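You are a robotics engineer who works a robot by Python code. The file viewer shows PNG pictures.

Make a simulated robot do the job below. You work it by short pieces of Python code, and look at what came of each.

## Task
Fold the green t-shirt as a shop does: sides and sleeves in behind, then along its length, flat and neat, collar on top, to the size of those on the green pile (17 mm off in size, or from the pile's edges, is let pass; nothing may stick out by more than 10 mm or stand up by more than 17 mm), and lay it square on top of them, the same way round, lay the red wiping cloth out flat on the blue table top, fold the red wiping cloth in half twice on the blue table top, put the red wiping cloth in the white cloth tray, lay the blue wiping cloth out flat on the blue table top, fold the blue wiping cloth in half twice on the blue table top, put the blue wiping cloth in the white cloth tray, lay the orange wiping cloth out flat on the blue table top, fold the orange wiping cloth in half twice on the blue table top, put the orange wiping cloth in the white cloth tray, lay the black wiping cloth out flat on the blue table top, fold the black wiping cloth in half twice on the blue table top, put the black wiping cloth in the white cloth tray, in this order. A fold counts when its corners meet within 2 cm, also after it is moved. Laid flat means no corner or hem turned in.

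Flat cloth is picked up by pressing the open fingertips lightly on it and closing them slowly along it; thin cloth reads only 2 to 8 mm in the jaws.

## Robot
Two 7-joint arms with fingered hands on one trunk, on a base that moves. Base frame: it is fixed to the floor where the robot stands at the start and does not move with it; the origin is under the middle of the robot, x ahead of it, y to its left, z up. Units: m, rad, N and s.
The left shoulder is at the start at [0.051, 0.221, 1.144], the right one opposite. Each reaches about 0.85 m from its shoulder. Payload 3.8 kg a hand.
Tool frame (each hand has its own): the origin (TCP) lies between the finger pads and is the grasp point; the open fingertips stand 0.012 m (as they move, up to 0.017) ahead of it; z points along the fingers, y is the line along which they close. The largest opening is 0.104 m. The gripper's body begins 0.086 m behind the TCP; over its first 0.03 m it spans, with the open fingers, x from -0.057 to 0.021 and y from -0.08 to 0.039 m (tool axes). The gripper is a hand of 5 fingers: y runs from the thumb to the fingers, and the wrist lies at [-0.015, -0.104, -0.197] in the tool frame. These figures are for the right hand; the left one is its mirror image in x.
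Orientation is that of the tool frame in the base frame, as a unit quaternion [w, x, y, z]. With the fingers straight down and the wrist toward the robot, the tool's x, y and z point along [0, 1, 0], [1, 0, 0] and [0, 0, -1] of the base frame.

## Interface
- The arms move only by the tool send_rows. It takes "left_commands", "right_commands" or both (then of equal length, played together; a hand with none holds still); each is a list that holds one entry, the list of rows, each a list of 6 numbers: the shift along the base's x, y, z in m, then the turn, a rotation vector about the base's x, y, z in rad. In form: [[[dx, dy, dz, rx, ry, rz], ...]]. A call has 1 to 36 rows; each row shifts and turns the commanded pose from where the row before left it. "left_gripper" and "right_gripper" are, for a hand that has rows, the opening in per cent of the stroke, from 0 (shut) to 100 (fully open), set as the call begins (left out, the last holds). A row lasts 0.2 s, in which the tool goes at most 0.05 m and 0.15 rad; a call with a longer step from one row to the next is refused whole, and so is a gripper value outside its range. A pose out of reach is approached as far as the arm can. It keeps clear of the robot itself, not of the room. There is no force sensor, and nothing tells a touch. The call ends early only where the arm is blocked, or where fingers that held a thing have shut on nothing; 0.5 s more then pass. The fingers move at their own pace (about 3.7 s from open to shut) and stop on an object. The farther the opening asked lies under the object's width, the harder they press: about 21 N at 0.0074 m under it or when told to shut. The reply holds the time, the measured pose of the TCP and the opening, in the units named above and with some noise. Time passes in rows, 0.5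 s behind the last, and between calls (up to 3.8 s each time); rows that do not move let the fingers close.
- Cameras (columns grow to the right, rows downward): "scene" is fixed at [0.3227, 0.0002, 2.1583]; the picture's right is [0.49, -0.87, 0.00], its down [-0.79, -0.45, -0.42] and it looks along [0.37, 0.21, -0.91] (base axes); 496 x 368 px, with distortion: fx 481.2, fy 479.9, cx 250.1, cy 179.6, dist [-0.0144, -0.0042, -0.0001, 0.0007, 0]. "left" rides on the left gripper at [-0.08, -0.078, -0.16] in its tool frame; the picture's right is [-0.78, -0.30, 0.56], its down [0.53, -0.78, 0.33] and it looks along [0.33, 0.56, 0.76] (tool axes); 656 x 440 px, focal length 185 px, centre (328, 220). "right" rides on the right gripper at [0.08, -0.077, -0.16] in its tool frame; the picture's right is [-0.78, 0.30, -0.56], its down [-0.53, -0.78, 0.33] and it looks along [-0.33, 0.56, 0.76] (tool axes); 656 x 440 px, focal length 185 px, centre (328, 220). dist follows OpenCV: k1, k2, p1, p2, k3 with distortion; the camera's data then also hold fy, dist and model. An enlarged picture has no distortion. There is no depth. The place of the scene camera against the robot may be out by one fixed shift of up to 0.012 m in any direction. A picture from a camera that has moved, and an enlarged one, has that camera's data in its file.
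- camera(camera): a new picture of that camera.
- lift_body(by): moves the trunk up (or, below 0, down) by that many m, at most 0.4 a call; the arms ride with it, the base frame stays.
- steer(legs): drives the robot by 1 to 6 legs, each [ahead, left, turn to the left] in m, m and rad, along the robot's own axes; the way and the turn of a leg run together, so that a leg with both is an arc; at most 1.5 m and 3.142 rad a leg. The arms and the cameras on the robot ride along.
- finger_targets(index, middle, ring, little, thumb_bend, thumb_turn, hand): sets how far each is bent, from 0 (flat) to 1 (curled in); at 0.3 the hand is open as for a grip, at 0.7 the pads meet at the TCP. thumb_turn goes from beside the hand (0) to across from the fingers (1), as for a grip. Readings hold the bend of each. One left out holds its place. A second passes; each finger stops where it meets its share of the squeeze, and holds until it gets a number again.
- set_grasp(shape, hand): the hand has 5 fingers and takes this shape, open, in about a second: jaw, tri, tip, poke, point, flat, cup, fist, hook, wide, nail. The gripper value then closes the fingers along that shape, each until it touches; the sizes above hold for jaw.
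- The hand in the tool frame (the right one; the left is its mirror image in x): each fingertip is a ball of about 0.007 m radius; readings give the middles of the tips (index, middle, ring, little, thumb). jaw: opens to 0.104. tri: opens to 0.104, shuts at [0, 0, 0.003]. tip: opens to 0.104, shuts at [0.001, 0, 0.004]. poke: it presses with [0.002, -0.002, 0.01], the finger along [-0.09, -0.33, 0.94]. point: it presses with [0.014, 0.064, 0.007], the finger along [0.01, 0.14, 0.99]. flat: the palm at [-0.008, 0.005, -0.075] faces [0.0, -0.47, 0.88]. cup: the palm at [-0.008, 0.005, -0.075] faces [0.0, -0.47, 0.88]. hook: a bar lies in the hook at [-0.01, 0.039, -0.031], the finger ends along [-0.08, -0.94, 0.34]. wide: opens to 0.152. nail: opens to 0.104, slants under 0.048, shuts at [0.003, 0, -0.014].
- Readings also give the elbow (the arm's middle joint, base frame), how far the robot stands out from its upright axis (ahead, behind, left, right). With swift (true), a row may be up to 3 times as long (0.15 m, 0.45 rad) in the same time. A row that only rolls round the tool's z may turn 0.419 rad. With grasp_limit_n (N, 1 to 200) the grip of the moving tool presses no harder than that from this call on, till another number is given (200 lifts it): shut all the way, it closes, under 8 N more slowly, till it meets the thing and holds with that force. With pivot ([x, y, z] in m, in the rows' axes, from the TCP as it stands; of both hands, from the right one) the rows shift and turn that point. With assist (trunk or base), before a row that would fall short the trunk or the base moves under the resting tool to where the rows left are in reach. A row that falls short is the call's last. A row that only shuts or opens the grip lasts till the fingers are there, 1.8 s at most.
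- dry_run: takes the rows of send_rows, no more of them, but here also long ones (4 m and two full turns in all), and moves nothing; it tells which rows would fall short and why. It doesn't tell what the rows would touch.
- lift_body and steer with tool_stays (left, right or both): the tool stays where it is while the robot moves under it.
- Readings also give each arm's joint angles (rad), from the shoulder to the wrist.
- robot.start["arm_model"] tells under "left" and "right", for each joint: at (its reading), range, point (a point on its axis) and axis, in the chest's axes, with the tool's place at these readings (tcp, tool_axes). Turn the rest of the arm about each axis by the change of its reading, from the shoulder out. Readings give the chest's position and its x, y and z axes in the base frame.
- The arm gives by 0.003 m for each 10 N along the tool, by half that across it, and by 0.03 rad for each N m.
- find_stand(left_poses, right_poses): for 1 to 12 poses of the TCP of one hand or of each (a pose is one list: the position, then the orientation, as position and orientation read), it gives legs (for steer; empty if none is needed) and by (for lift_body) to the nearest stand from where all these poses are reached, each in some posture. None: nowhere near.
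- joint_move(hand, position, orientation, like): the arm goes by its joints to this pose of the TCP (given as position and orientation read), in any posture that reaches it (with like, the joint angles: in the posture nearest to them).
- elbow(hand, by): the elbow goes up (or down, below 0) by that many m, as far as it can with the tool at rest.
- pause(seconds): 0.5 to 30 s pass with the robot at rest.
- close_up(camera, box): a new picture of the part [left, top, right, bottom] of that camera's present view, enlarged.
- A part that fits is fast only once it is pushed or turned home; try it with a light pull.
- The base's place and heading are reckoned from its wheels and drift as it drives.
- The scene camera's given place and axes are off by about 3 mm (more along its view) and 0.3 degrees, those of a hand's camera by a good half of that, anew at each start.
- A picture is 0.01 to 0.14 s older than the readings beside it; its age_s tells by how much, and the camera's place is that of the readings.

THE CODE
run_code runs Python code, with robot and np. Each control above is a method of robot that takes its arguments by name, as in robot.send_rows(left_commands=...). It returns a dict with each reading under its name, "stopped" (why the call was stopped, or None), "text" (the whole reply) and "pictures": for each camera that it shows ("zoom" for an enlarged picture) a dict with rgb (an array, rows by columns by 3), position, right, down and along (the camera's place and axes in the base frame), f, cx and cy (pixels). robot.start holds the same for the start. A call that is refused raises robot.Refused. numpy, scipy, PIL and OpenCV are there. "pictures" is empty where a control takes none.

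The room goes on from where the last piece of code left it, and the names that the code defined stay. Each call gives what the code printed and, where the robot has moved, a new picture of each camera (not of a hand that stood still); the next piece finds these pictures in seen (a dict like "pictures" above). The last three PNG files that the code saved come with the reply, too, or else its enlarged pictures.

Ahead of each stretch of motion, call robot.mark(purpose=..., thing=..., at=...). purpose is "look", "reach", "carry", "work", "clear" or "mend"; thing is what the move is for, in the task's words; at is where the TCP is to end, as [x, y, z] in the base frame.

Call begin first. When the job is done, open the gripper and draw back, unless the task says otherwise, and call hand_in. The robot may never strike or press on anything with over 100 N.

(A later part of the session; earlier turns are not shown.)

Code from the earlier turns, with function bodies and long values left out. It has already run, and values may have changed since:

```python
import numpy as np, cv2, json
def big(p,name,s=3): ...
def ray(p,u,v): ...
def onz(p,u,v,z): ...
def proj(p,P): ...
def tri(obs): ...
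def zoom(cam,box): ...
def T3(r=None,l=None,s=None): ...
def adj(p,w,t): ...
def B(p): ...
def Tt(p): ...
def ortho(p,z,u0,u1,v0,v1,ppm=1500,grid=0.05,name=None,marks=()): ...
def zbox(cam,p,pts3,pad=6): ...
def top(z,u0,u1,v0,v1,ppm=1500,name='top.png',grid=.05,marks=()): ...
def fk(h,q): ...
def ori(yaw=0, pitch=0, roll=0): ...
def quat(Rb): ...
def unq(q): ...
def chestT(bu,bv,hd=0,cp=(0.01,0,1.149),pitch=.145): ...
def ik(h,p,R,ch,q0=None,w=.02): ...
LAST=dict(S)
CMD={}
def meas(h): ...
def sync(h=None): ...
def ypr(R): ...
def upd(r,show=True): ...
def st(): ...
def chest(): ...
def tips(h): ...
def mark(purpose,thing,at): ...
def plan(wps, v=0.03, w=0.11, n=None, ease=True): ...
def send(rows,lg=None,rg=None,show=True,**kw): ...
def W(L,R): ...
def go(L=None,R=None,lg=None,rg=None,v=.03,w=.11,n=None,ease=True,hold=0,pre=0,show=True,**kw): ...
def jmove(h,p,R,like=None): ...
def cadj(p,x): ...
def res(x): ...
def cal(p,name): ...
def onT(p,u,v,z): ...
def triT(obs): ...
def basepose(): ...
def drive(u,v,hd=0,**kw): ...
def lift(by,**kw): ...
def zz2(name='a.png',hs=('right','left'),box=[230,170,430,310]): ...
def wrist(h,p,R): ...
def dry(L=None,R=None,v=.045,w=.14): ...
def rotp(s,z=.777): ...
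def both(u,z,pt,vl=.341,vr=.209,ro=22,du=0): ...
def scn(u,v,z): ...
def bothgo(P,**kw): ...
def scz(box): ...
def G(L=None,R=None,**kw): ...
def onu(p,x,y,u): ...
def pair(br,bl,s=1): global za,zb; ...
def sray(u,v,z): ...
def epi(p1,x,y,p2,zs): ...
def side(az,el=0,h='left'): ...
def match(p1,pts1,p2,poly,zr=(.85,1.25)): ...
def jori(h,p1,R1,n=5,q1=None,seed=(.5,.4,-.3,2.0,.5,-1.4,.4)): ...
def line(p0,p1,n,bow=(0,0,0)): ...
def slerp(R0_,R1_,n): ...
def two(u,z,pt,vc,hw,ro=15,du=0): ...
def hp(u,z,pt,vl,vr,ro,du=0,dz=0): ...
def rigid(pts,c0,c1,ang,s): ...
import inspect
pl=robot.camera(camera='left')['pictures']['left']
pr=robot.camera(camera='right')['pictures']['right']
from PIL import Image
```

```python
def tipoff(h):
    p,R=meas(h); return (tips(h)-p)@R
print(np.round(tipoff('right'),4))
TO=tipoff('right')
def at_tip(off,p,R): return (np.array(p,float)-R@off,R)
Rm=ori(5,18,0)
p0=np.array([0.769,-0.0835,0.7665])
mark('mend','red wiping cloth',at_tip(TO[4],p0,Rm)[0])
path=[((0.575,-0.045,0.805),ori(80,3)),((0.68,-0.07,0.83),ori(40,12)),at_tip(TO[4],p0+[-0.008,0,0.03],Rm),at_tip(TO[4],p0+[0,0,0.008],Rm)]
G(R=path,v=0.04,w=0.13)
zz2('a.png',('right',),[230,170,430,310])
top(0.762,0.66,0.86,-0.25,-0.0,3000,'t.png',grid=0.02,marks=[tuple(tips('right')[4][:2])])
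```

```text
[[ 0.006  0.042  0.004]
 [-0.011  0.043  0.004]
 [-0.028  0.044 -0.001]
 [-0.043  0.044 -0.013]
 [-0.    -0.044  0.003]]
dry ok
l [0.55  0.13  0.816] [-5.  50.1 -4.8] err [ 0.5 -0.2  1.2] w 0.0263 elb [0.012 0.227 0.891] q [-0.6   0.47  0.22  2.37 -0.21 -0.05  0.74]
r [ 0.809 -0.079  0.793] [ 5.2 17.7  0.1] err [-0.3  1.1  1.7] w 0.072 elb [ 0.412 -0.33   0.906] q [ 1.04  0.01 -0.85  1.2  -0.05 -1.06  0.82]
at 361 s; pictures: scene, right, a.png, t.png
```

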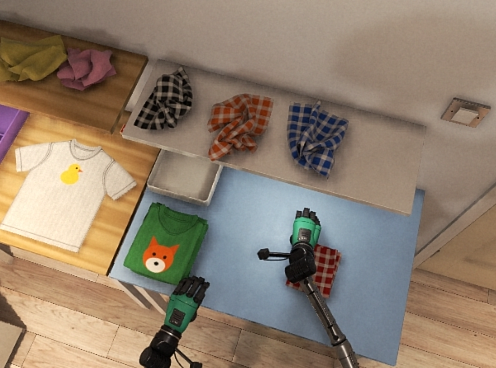

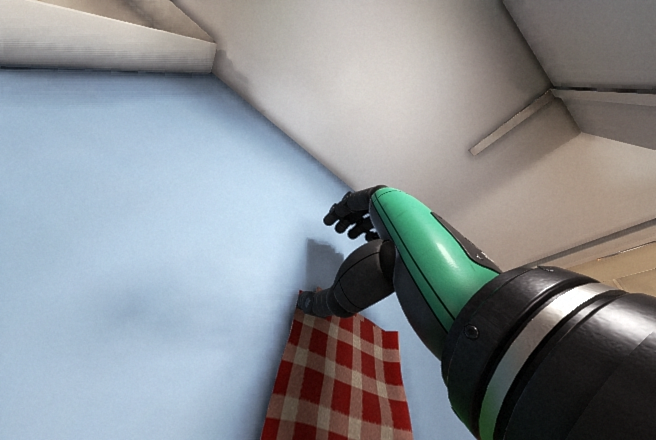

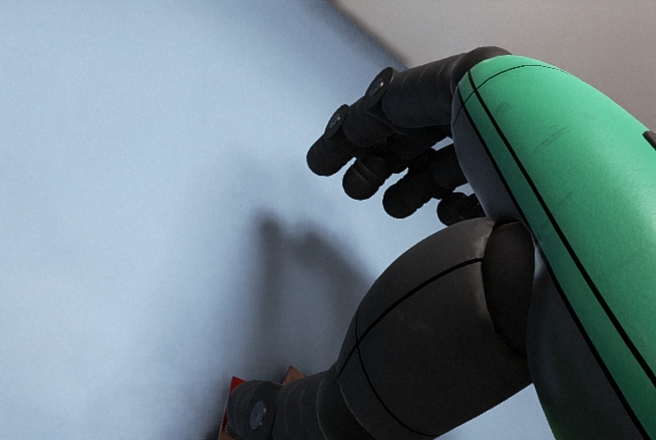

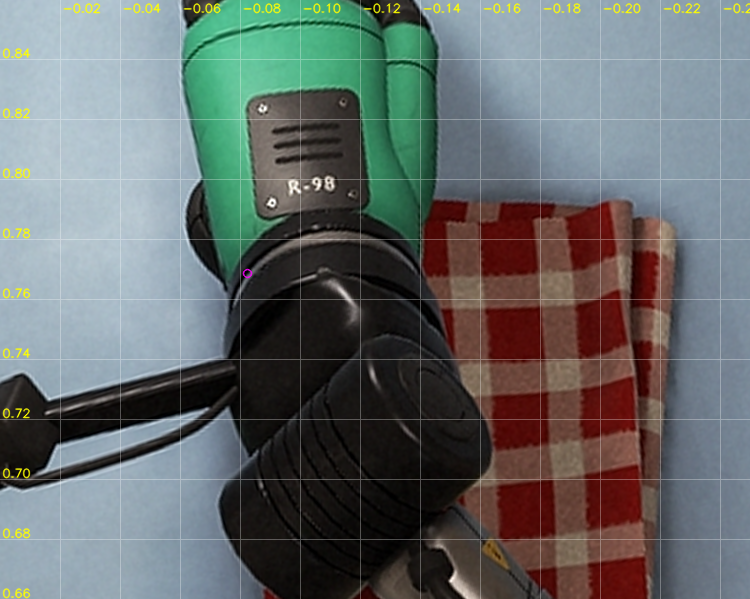

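```python
z=zoom('right',[250,260,370,350])
from PIL import Image
Image.fromarray(z['rgb']).save('a.png')
print(z['rgb'].shape)
z2=zoom('right',[230,170,430,310])
for zz in (0.758,0.762):
    print(zz,onT(z2,233,377,zz),onT(z2,291,366,zz))
print(tips('right')[4])
```

```text
(440, 656, 3)
0.758 [ 0.783 -0.082  0.758] [ 0.798 -0.102  0.758]
0.762 [ 0.78  -0.08   0.762] [ 0.795 -0.1    0.762]
[ 0.769 -0.083  0.776]
at 361 s; pictures: a.png
```

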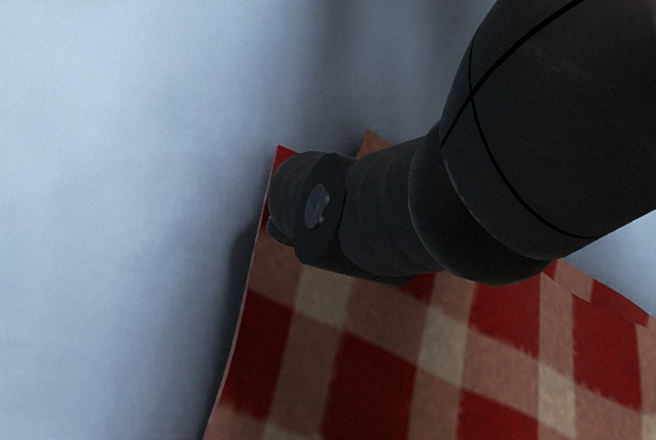

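```python
p0=np.array([0.769,-0.087,0.7635])
go(R=[at_tip(TO[4],p0,Rm)],n=3,show=False)
print(tips('right')[4]); st()
go(R=[at_tip(TO[4],p0+[0.011,-0.010,0],Rm)],n=5)
print(tips('right')[4])
z=zoom('right',[250,260,370,350]); Image.fromarray(z['rgb']).save('a.png')
top(0.762,0.62,0.86,-0.25,-0.0,3000,'t.png',grid=0.02)
```

```text
[ 0.768 -0.086  0.767]
l [0.55  0.13  0.817] [-5.  50.1 -4.8] err [ 0.  -0.2  1.5] w 0.0263 elb [0.012 0.227 0.891] q [-0.6   0.47  0.22  2.37 -0.21 -0.05  0.74]
r [ 0.809 -0.082  0.783] [ 5.3 17.7  0.1] err [-0.6  1.5  3.2] w 0.072 elb [ 0.409 -0.332  0.903] q [ 1.02  0.01 -0.85  1.19 -0.06 -1.03  0.82]
l [0.55  0.13  0.816] [-5.  50.1 -4.8] err [ 0.1 -0.2  1.3] w 0.0263 elb [0.012 0.227 0.891] q [-0.6   0.47  0.21  2.37 -0.21 -0.05  0.74]
r [ 0.82  -0.092  0.784] [ 5.3 18.  -0.1] err [-0.3  1.2  3.6] w 0.0725 elb [ 0.415 -0.336  0.909] q [ 1.05  0.03 -0.86  1.16 -0.03 -1.    0.82]
[ 0.78  -0.096  0.767]
at 364 s; pictures: scene, right, a.png, t.png
```

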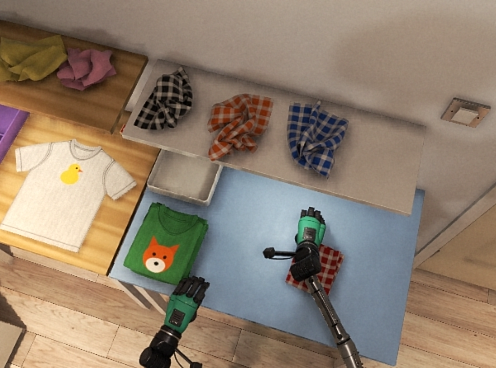

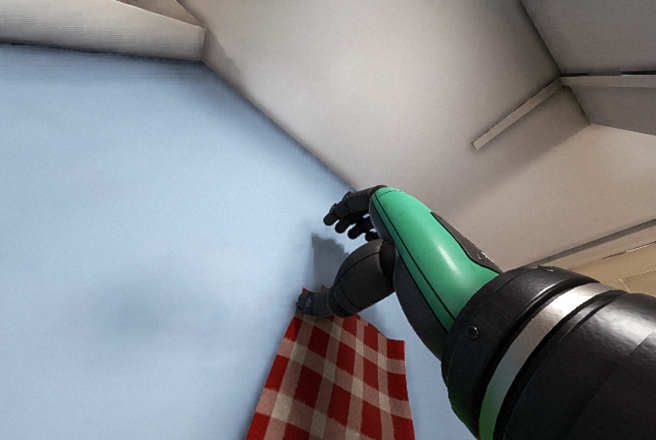

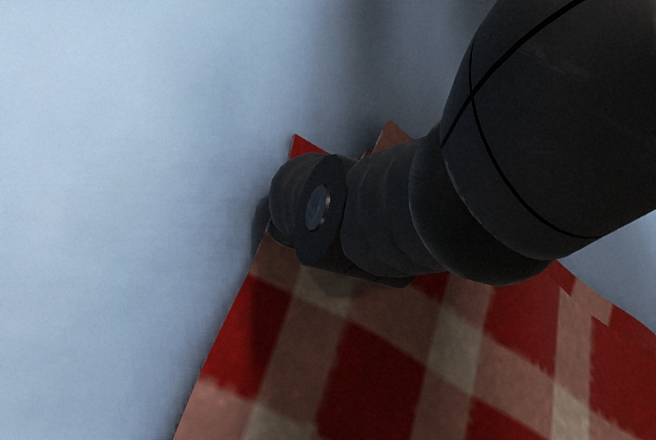

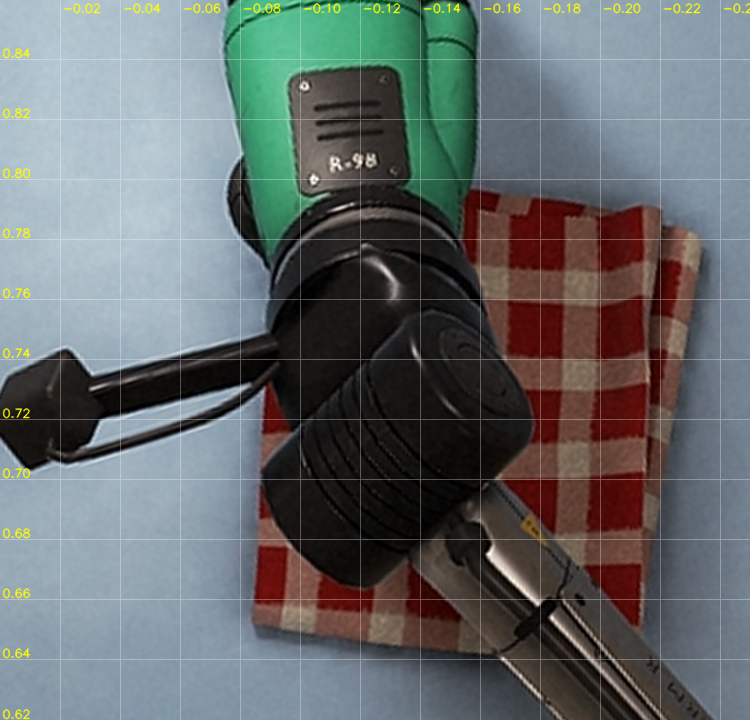

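```python
a=onT(z,294,133,0.761); b=onT(z,390,120,0.760); print(a,b,np.linalg.norm(a-b))
pl=zoom('left',[400,90,640,250]); Image.fromarray(pl['rgb']).save('b.png')
pr=zoom('right',[230,270,440,440]); Image.fromarray(pr['rgb']).save('a.png')
```

```text
[ 0.79  -0.093  0.761] [ 0.806 -0.114  0.76 ] 0.026817708479894745
at 364 s; pictures: b.png, a.png
```

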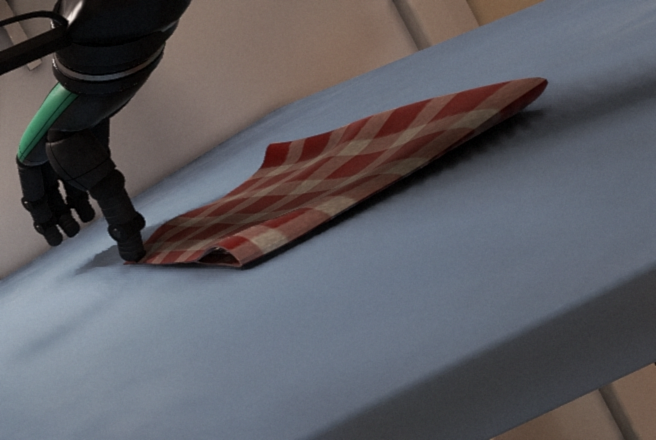

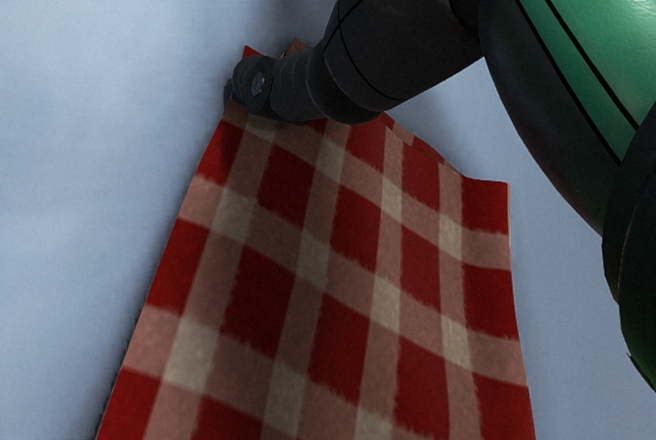

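```python
Rl=ori(-60,1,0)
mark('mend','red wiping cloth',(0.790,-0.118,0.79))
pR,RR=CMD['right']
Rp=[(pR+[0,0,0.025],RR),((0.76,-0.17,0.85),ori(5,25)),((0.66,-0.30,0.88),ori(0,35)),((0.60,-0.36,0.89),ori(0,42))]
Lp=[((0.565,0.115,0.835),ori(-8,46,-4)),((0.64,0.03,0.85),ori(-28,28,-2)),((0.745,-0.075,0.83),ori(-52,8,0)),((0.790,-0.119,0.792),Rl)]
if dry(Lp,Rp):
    go(L=Lp,R=Rp,lg=30,n=13)
zz2('a.png',('left',),[250,170,450,310])
print(np.round(tipoff('left'),4)); print(tips('left'))
```

```text
right hand would fall short: row 10 (row 10: joint 4 at its end (1 is at the shoulder); short by 0.017 m and 0.017 rad; the last pose is in reach with the trunk moved by 0.05 m; with assist the robot looks for a place from which the rows are in reach)
[[-0.006  0.02   0.004]
 [ 0.011  0.021  0.005]
 [ 0.028  0.021  0.   ]
 [ 0.043  0.023 -0.012]
 [ 0.001 -0.02   0.004]]
[[0.565 0.122 0.829]
 [0.569 0.139 0.829]
 [0.568 0.156 0.831]
 [0.562 0.173 0.84 ]
 [0.54  0.131 0.798]]
at 364 s; pictures: scene, a.png
```

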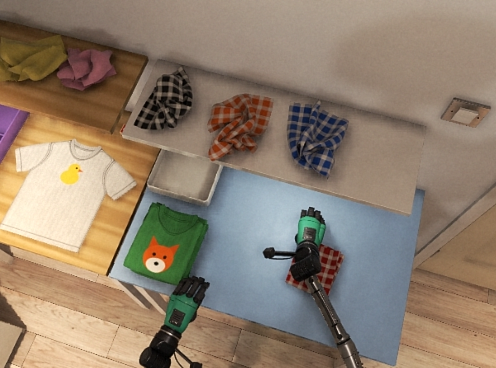

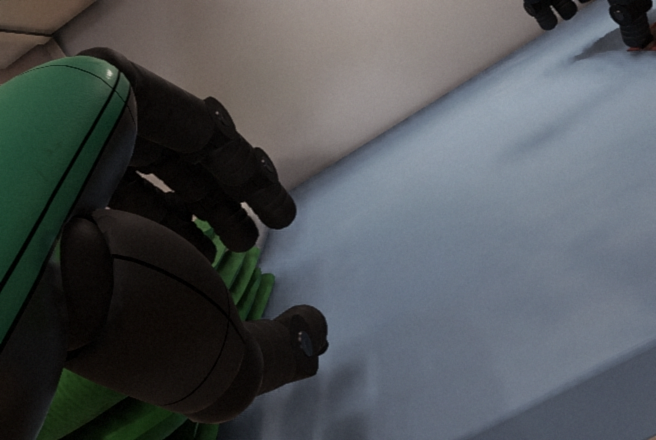

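```python
Rp=[(pR+[0,0,0.025],RR),((0.77,-0.17,0.84),ori(5,24)),((0.70,-0.29,0.86),ori(0,32)),((0.665,-0.36,0.865),ori(0,36))]
if dry(Lp,Rp):
    go(L=Lp,R=Rp,lg=30,n=13)
zz2('a.png',('left',),[250,200,400,310])
print(np.round(tipoff('left'),4)); print(tips('left'))
```

```text
dry ok
l [ 0.79  -0.119  0.793] [-59.8   1.1   0.1] err [ 0.1 -0.2  1.2] w 0.0297 elb [0.452 0.126 0.985] q [ 1.36  0.2  -1.01  0.87  1.31 -1.06 -0.6 ]
r [ 0.665 -0.359  0.866] [ 0.4 36.2 -0.3] err [-0.3  1.   1. ] w 0.0725 elb [ 0.221 -0.594  0.929] q [ 0.26  1.02 -0.37  2.3  -0.09 -0.92  1.11]
[[-0.006  0.022  0.005]
 [ 0.011  0.023  0.004]
 [ 0.028  0.023  0.001]
 [ 0.044  0.025 -0.012]
 [-0.    -0.023  0.003]]
[[ 0.796 -0.141  0.789]
 [ 0.811 -0.133  0.789]
 [ 0.826 -0.125  0.793]
 [ 0.841 -0.119  0.805]
 [ 0.779 -0.099  0.79 ]]
at 367 s; pictures: scene, right, left, a.png
```

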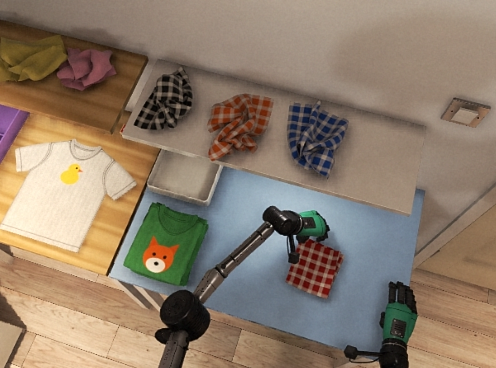

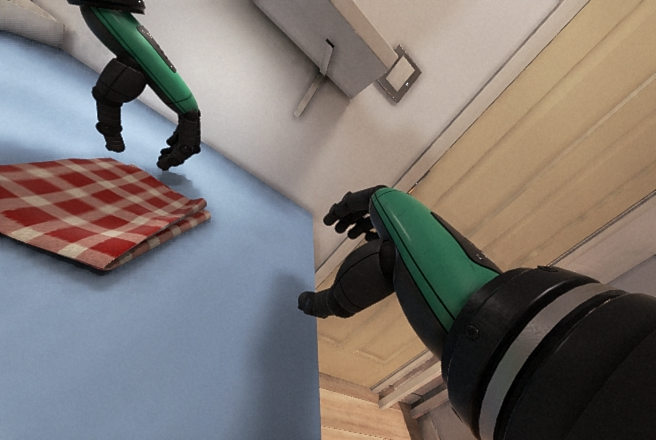

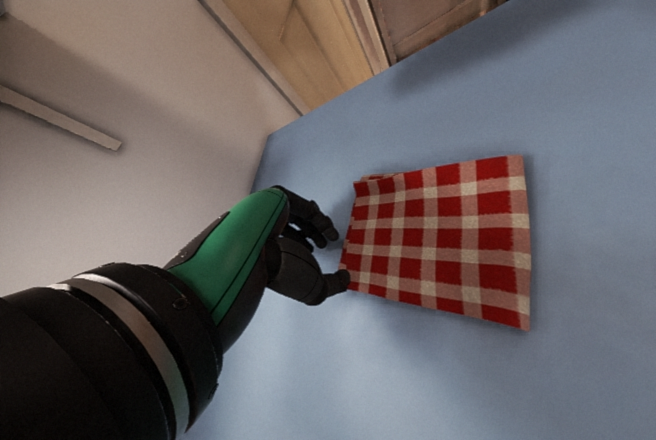

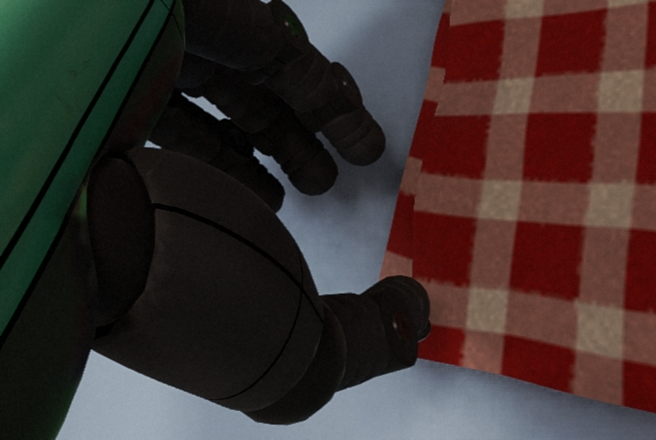

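```python
z=zoom('left',[300,200,420,320])
t=tips('left')
ortho(z,0.760,0.75,0.83,-0.17,-0.07,7000,0.01,'t.png',marks=[tuple(t[0][:2]),tuple(t[4][:2]),tuple(t[1][:2])])
pr=zoom('right',[60,100,230,230]); Image.fromarray(pr['rgb']).save('a.png')
```

```text
at 367 s; pictures: t.png, a.png
```

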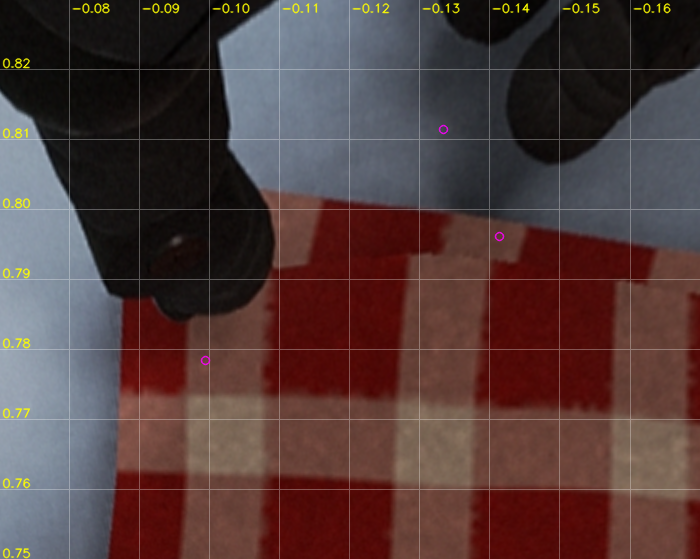

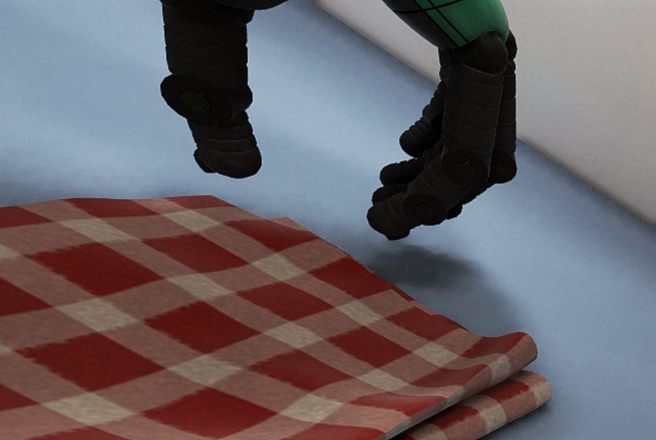

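```python
go(L=[((0.793,-0.110,0.778),Rl),((0.793,-0.110,0.7685),Rl)],lg=27,n=5,show=False)
print(tips('left')[[0,4]], meas('left')[0])
z0=zoom('left',[300,200,420,320])
go(L=[((0.7945,-0.113,0.7685),Rl)],lg=12,n=4,ease=False)
print(tips('left')[[0,4]])
z=zoom('left',[300,200,420,320])
Image.fromarray(np.hstack([z0['rgb'],z['rgb']])).save('b.png')
pr=zoom('right',[60,100,230,230]); Image.fromarray(pr['rgb']).save('a.png')
top(0.762,0.62,0.86,-0.25,-0.0,3000,'t.png',grid=0.02)
```

```text
[[ 0.799 -0.132  0.768]
 [ 0.783 -0.091  0.769]] [ 0.793 -0.111  0.772]
l [ 0.794 -0.114  0.771] [-60.    1.1   0.1] err [-0.  -0.7  2.2] w 0.0081 elb [0.451 0.118 0.98 ] q [ 1.34  0.17 -1.    0.79  1.32 -1.03 -0.67]
r [ 0.665 -0.359  0.866] [ 0.4 36.2 -0.3] err [-0.3  0.7  1.1] w 0.0725 elb [ 0.221 -0.594  0.929] q [ 0.26  1.02 -0.37  2.3  -0.09 -0.92  1.11]
[[ 0.795 -0.127  0.768]
 [ 0.791 -0.108  0.768]]
at 370 s; pictures: scene, left, b.png, a.png, t.png
```

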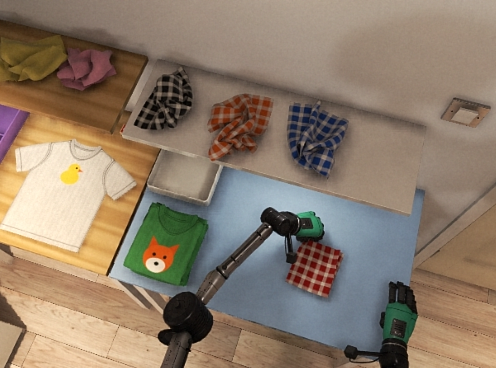

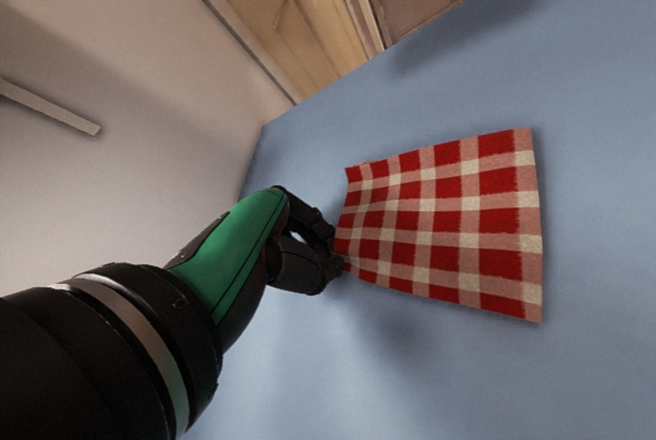

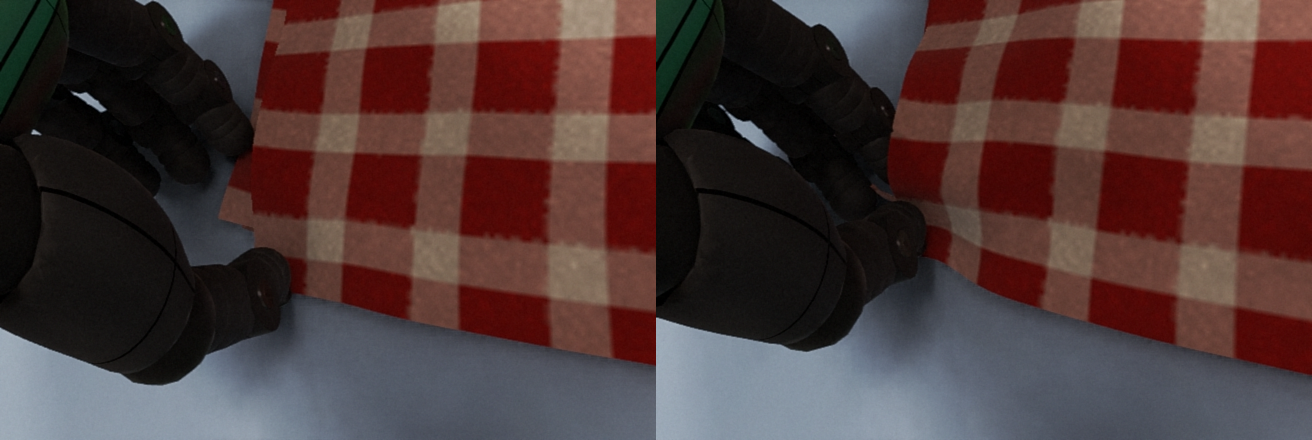

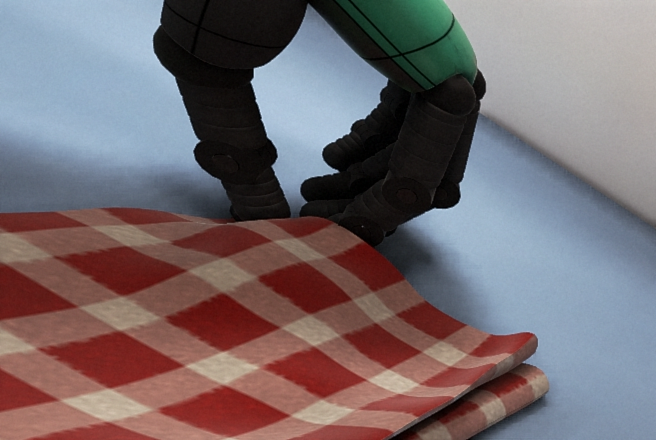

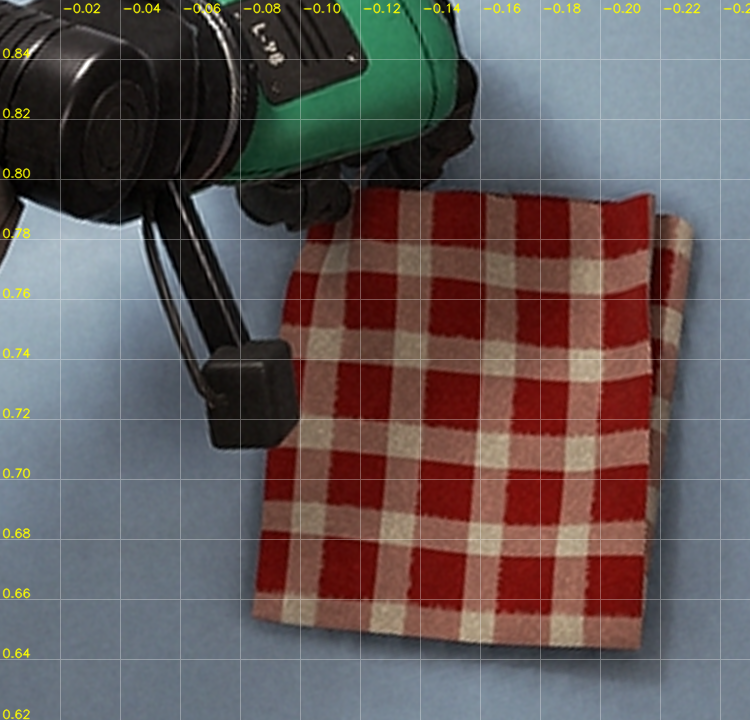

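```python
Rr=ori(62,24,0)
th=np.array([0.0,-0.0165,0.003])   # thumb at ~18 %
q0=np.array([0.768,-0.188,0.768])
mark('mend','red wiping cloth',at_tip(th,q0,Rr)[0])
path=[((0.70,-0.30,0.845),ori(22,32)),at_tip(th,q0+[-0.01,-0.03,0.04],ori(55,25)),at_tip(th,q0+[0,0,0.012],Rr)]
G(R=path,rg=18,n=11,show=False)
TO=tipoff('right'); print(np.round(TO[[0,4]],4))
go(R=[at_tip(TO[4],q0,Rr)],n=3,show=False); print(tips('right')[4])
go(R=[at_tip(TO[4],q0+[-0.001,-0.014,0],Rr)],n=5); print(tips('right')[4])
z=zoom('left',[300,140,560,340]); Image.fromarray(z['rgb']).save('b.png')
top(0.762,0.62,0.86,-0.25,-0.0,3000,'t.png',grid=0.02)
```

```text
dry ok
[[ 0.006  0.016  0.004]
 [ 0.    -0.017  0.003]]
[ 0.768 -0.188  0.77 ]
l [ 0.795 -0.113  0.771] [-59.9   1.1   0.2] err [ 0.4 -0.4  2.7] w 0.0062 elb [0.452 0.118 0.98 ] q [ 1.34  0.17 -1.    0.79  1.32 -1.03 -0.67]
r [ 0.774 -0.189  0.779] [62.4 24.2 -0.1] err [0.3 1.  1.4] w 0.0185 elb [ 0.405 -0.482  0.948] q [ 1.15  0.56 -1.02  1.17  1.86 -0.73 -1.01]
[ 0.767 -0.201  0.769]
at 376 s; pictures: scene, right, b.png, t.png
```

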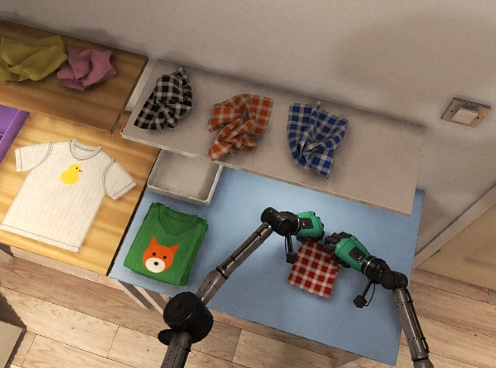

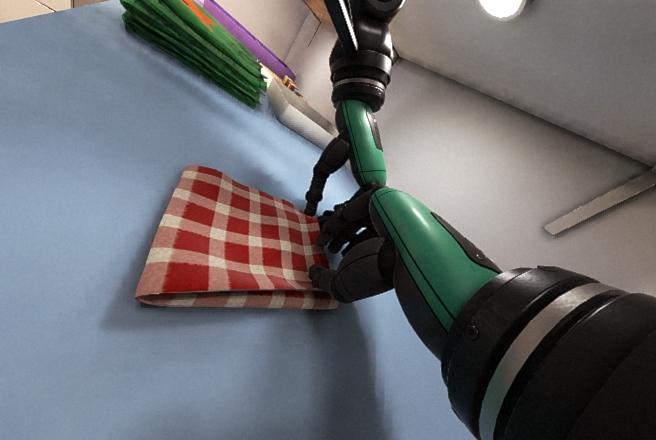

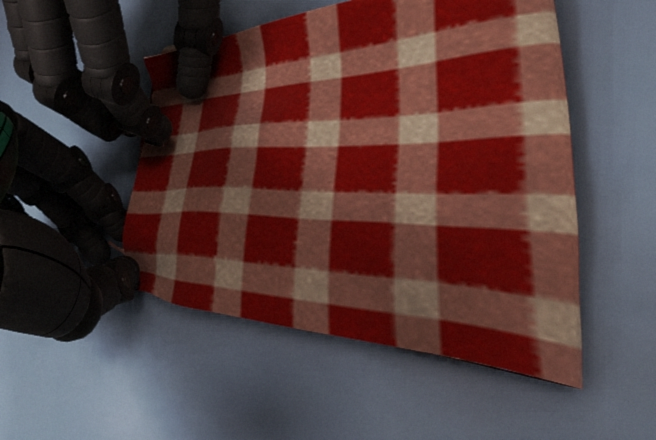

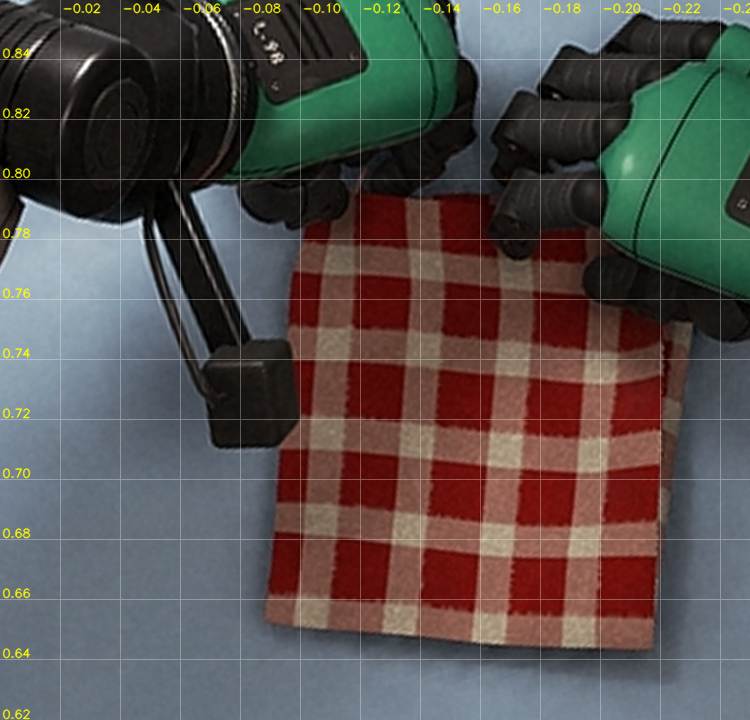

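```python
mark('reach','red wiping cloth',(0.76,-0.11,0.80))
try:
    go(L=[((0.7945,-0.113,0.780),Rl),((0.785,-0.105,0.797),Rl)],n=5,show=False)
except Exception as e: print(e)
z=zoom('left',[300,200,420,320])
ortho(z,0.761,0.75,0.83,-0.17,-0.07,6000,0.01,'t.png')
pr=zoom('right',[270,160,360,240]); Image.fromarray(pr['rgb']).save('a.png'); st()
```

```text
l [ 0.785 -0.106  0.798] [-59.8   1.1   0.1] err [-0.1 -0.8  1. ] w 0.0123 elb [0.449 0.141 0.981] q [ 1.34  0.25 -0.99  0.95  1.3  -1.09 -0.58]
r [ 0.774 -0.189  0.779] [62.3 24.2 -0. ] err [0.3 0.9 1.3] w 0.0188 elb [ 0.405 -0.482  0.948] q [ 1.15  0.56 -1.02  1.17  1.86 -0.73 -1.01]
at 378 s; pictures: scene, left, t.png, a.png
```

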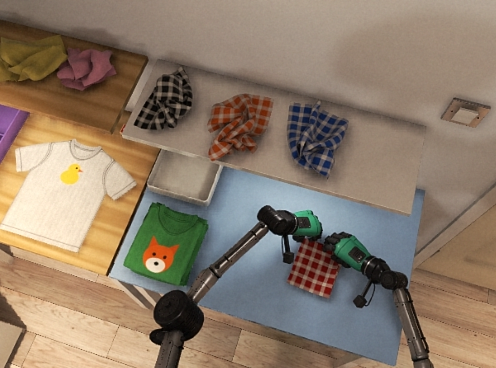

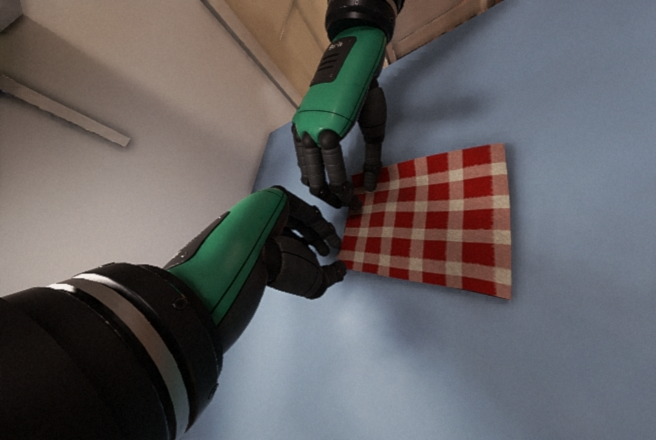

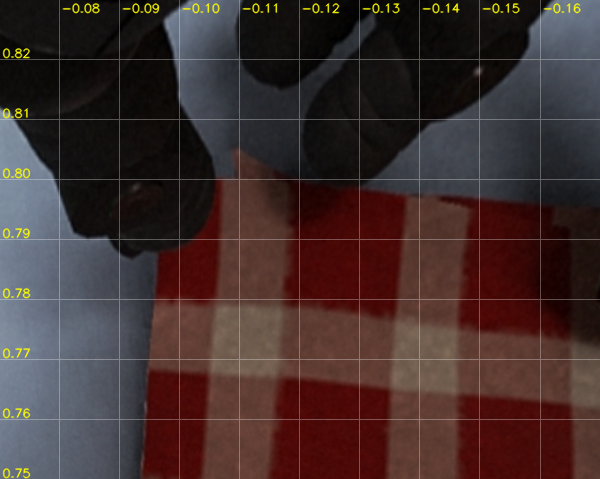

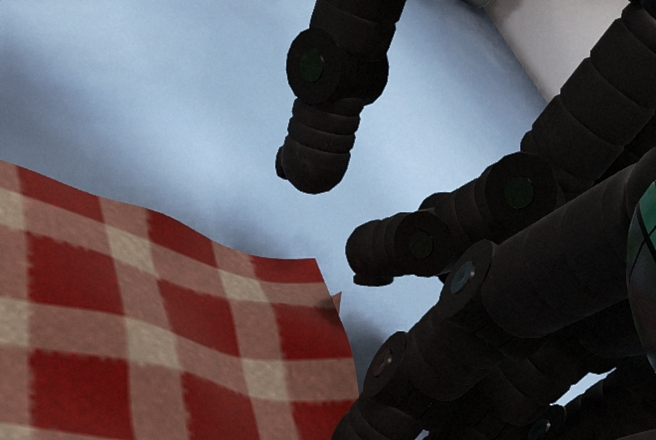

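```python
pR,RR=CMD['right']
mark('reach','red wiping cloth',(0.721,-0.168,0.77))
Rp=[(pR+[0,-0.003,0.025],RR),((0.73,-0.29,0.845),ori(35,28)),((0.665,-0.37,0.865),ori(5,36))]
Lp=[((0.765,-0.105,0.805),ori(-62,1)),((0.735,-0.135,0.803),ori(-67,1)),((0.721,-0.168,0.785),ori(-70,1))]
if dry(Lp,Rp): go(L=Lp,R=Rp,lg=62,rg=52,n=11,show=False)
c0=np.array([0.7215,-0.158]); c1=np.array([0.558,-0.04])
def turnpath(ss,z):
    return [((*rigid([(0.721,-0.168)],c0,c1,94,s)[0],z),ori(-70+94*s,1)) for s in ss]
go(L=turnpath([0],0.7695),n=3,show=False); print(tips('left')); 
print(dry(turnpath(np.linspace(0.1,1,10),0.7695),None))
mark('work','red wiping cloth',turnpath([1],0.7695)[0][0])
go(L=turnpath([0.1,0.2],0.7695),n=5)
top(0.762,0.48,0.85,-0.30,0.10,2000,'t.png')
```

```text
dry ok
[[ 0.729 -0.208  0.769]
 [ 0.745 -0.202  0.771]
 [ 0.761 -0.197  0.775]
 [ 0.775 -0.194  0.786]
 [ 0.707 -0.131  0.77 ]]
dry ok
True
l [ 0.692 -0.145  0.773] [-51.3   1.    0.4] err [ 0.8 -1.1  3.8] w 0.065 elb [0.412 0.188 0.938] q [ 1.15  0.42 -1.08  1.51  0.98 -1.05  0.  ]
r [ 0.665 -0.37   0.865] [ 5.4 36.  -0.1] err [0.1 0.4 0.4] w 0.0535 elb [ 0.23  -0.628  1.001] q [ 0.42  1.29 -0.56  2.28 -0.08 -0.76  1.36]
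at 383 s; pictures: scene, right, left, t.png
```

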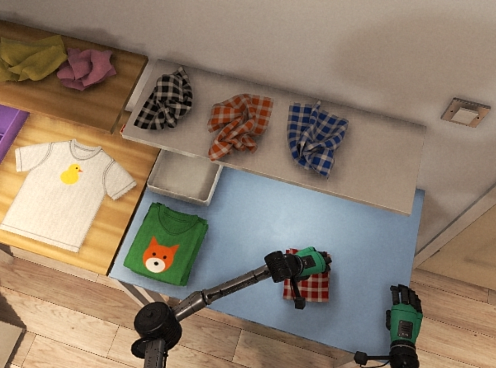

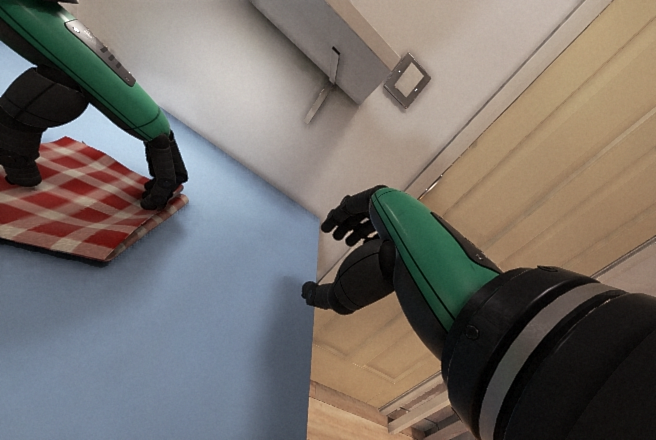

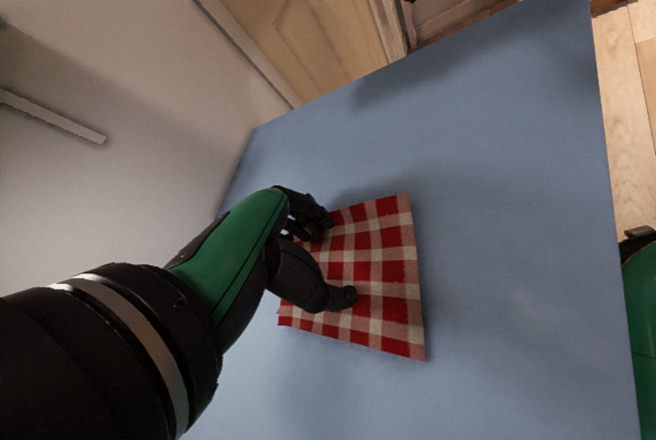

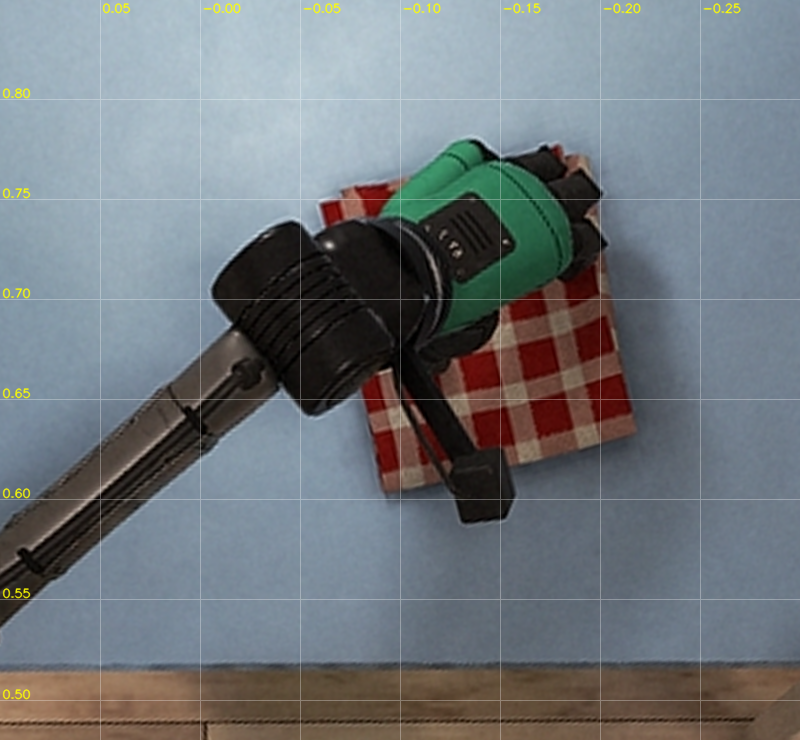

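```python
go(L=turnpath(np.linspace(0.3,1,8),0.7698),n=15)
top(0.762,0.45,0.70,-0.17,0.10,2600,'t.png',grid=0.02)
z=zoom('left',[260,150,520,400]); Image.fromarray(z['rgb']).save('b.png')
```

```text
l [ 0.568 -0.041  0.773] [24.   0.9 -0.3] err [ 0.  -1.1  3.1] w 0.063 elb [0.341 0.223 0.883] q [ 0.81  0.55 -1.03  2.15  0.15 -1.88  1.44]
r [ 0.665 -0.37   0.866] [ 5.4 36.  -0.1] err [0.  0.4 0.6] w 0.0535 elb [ 0.23  -0.628  1.001] q [ 0.42  1.29 -0.56  2.28 -0.08 -0.76  1.36]
at 387 s; pictures: scene, left, t.png, b.png
```

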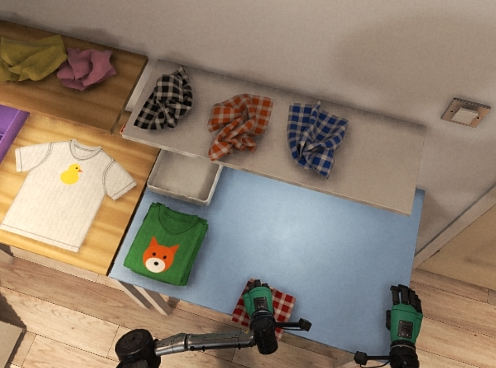

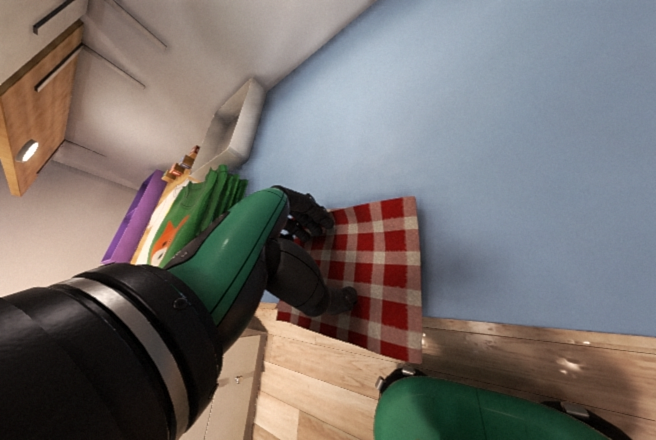

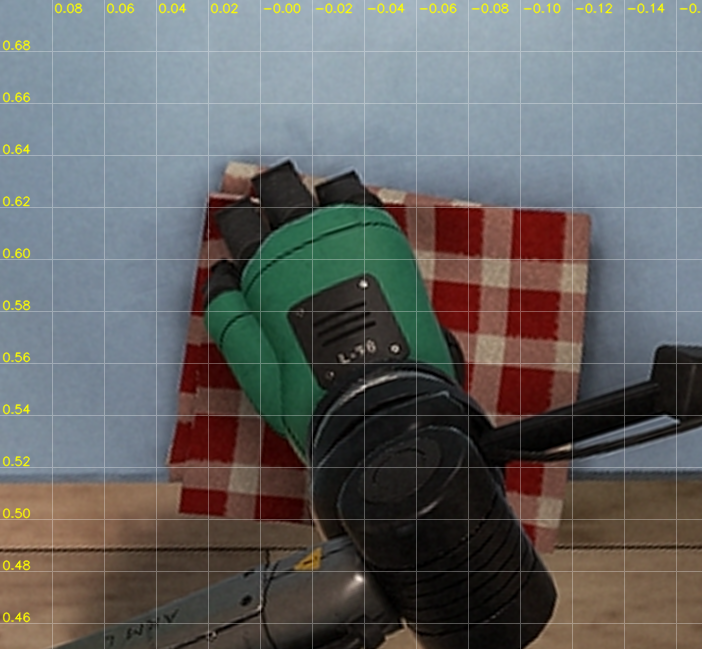

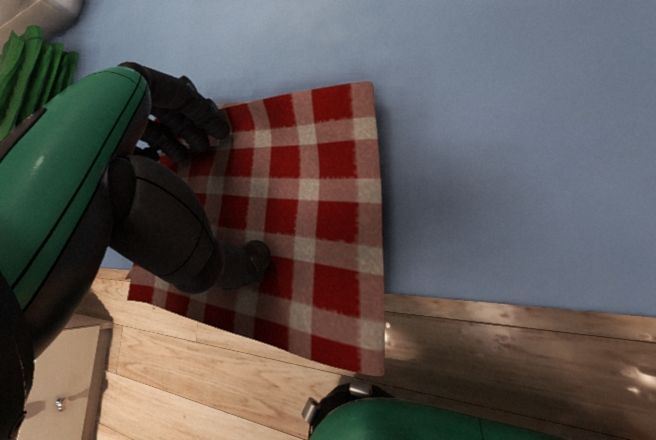

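```python
top(0.762,0.48,0.66,-0.03,0.07,5000,'t.png',grid=0.01)
z=zoom('left',[260,285,340,345]); Image.fromarray(z['rgb']).save('b.png')
pr=zoom('right',[0,60,140,200]); Image.fromarray(pr['rgb']).save('a.png')
```

```text
at 387 s; pictures: t.png, b.png, a.png
```

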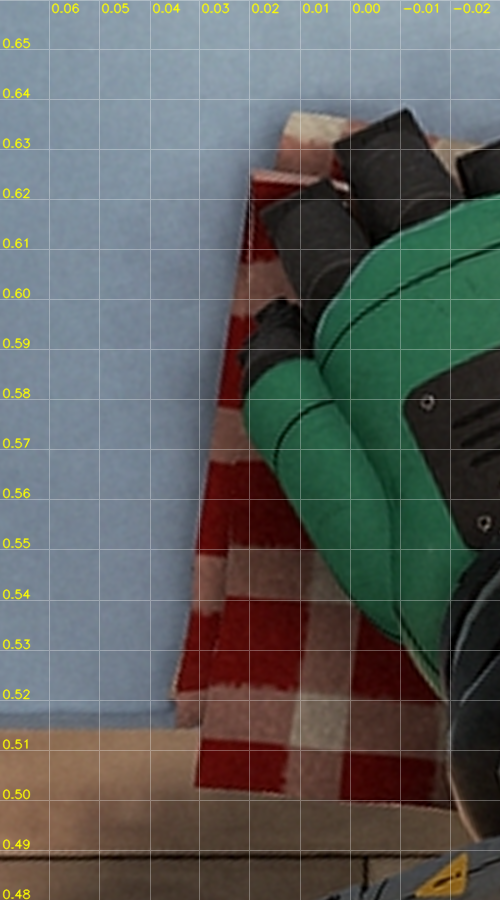

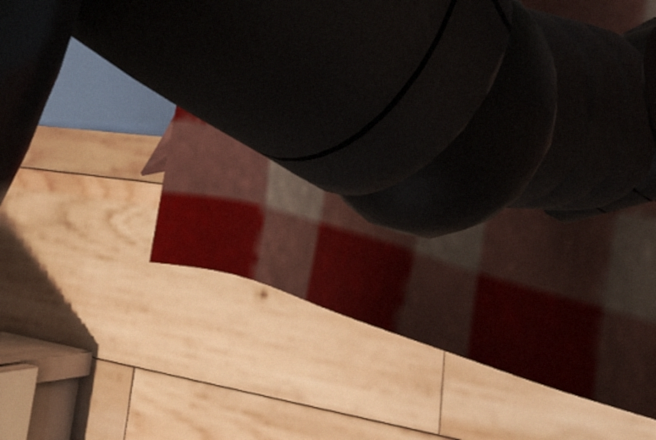

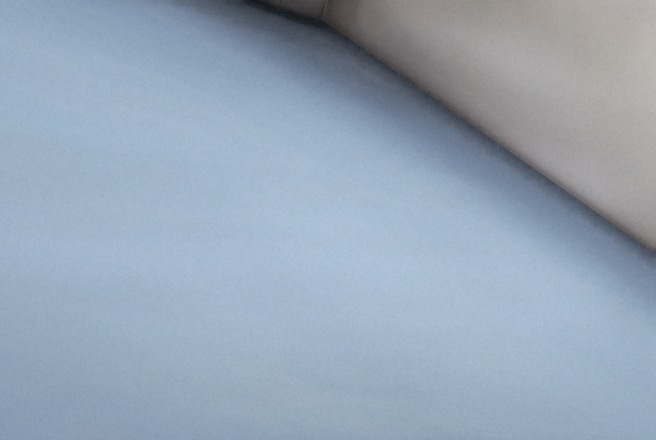

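```python
p=rigid([(0.568,-0.04)],np.array([0.56,-0.12]),np.array([0.559,-0.12]),7,1)[0]; print(p)
G(L=[((*p,0.7698),ori(31,1))],n=4,show=False)
mark('reach','red wiping cloth',(0.521,-0.022,0.746))
vv=-0.022
Lp=[((*p,0.79),ori(30,4)),((0.555,-0.035,0.815),ori(18,24,-3)),((0.515,-0.026,0.812),ori(6,46,-5)),((0.484,vv,0.780),ori(0,59,-6)),((0.490,vv,0.750),ori(0,62,-6))]
G(L=Lp,lg=58,v=0.03,w=0.12)
top(0.762,0.45,0.70,-0.17,0.10,2600,'t.png',grid=0.02)
z=zoom('left',[260,130,520,350]); Image.fromarray(z['rgb']).save('b.png')
```

```text
[ 0.557 -0.04 ]
dry ok
left hand would fall short: row 10 (row 10: the arm would meet the robot's body; short by 0.006 m and 0.017 rad; the last pose is in reach with the trunk moved by -0.05 m; with assist the robot looks for a place from which the rows are in reach)
Traceback (most recent call last):
  File "code123", line 6, in <module>
    G(L=Lp,lg=58,v=0.03,w=0.12)
    ~^^^^^^^^^^^^^^^^^^^^^^^^^^
  File "code66", line 3, in G
    if not dry(L,R): raise RuntimeError('dry')
                     ^^^^^^^^^^^^^^^^^^^^^^^^^
RuntimeError: dry
at 388 s; pictures: scene, left
```

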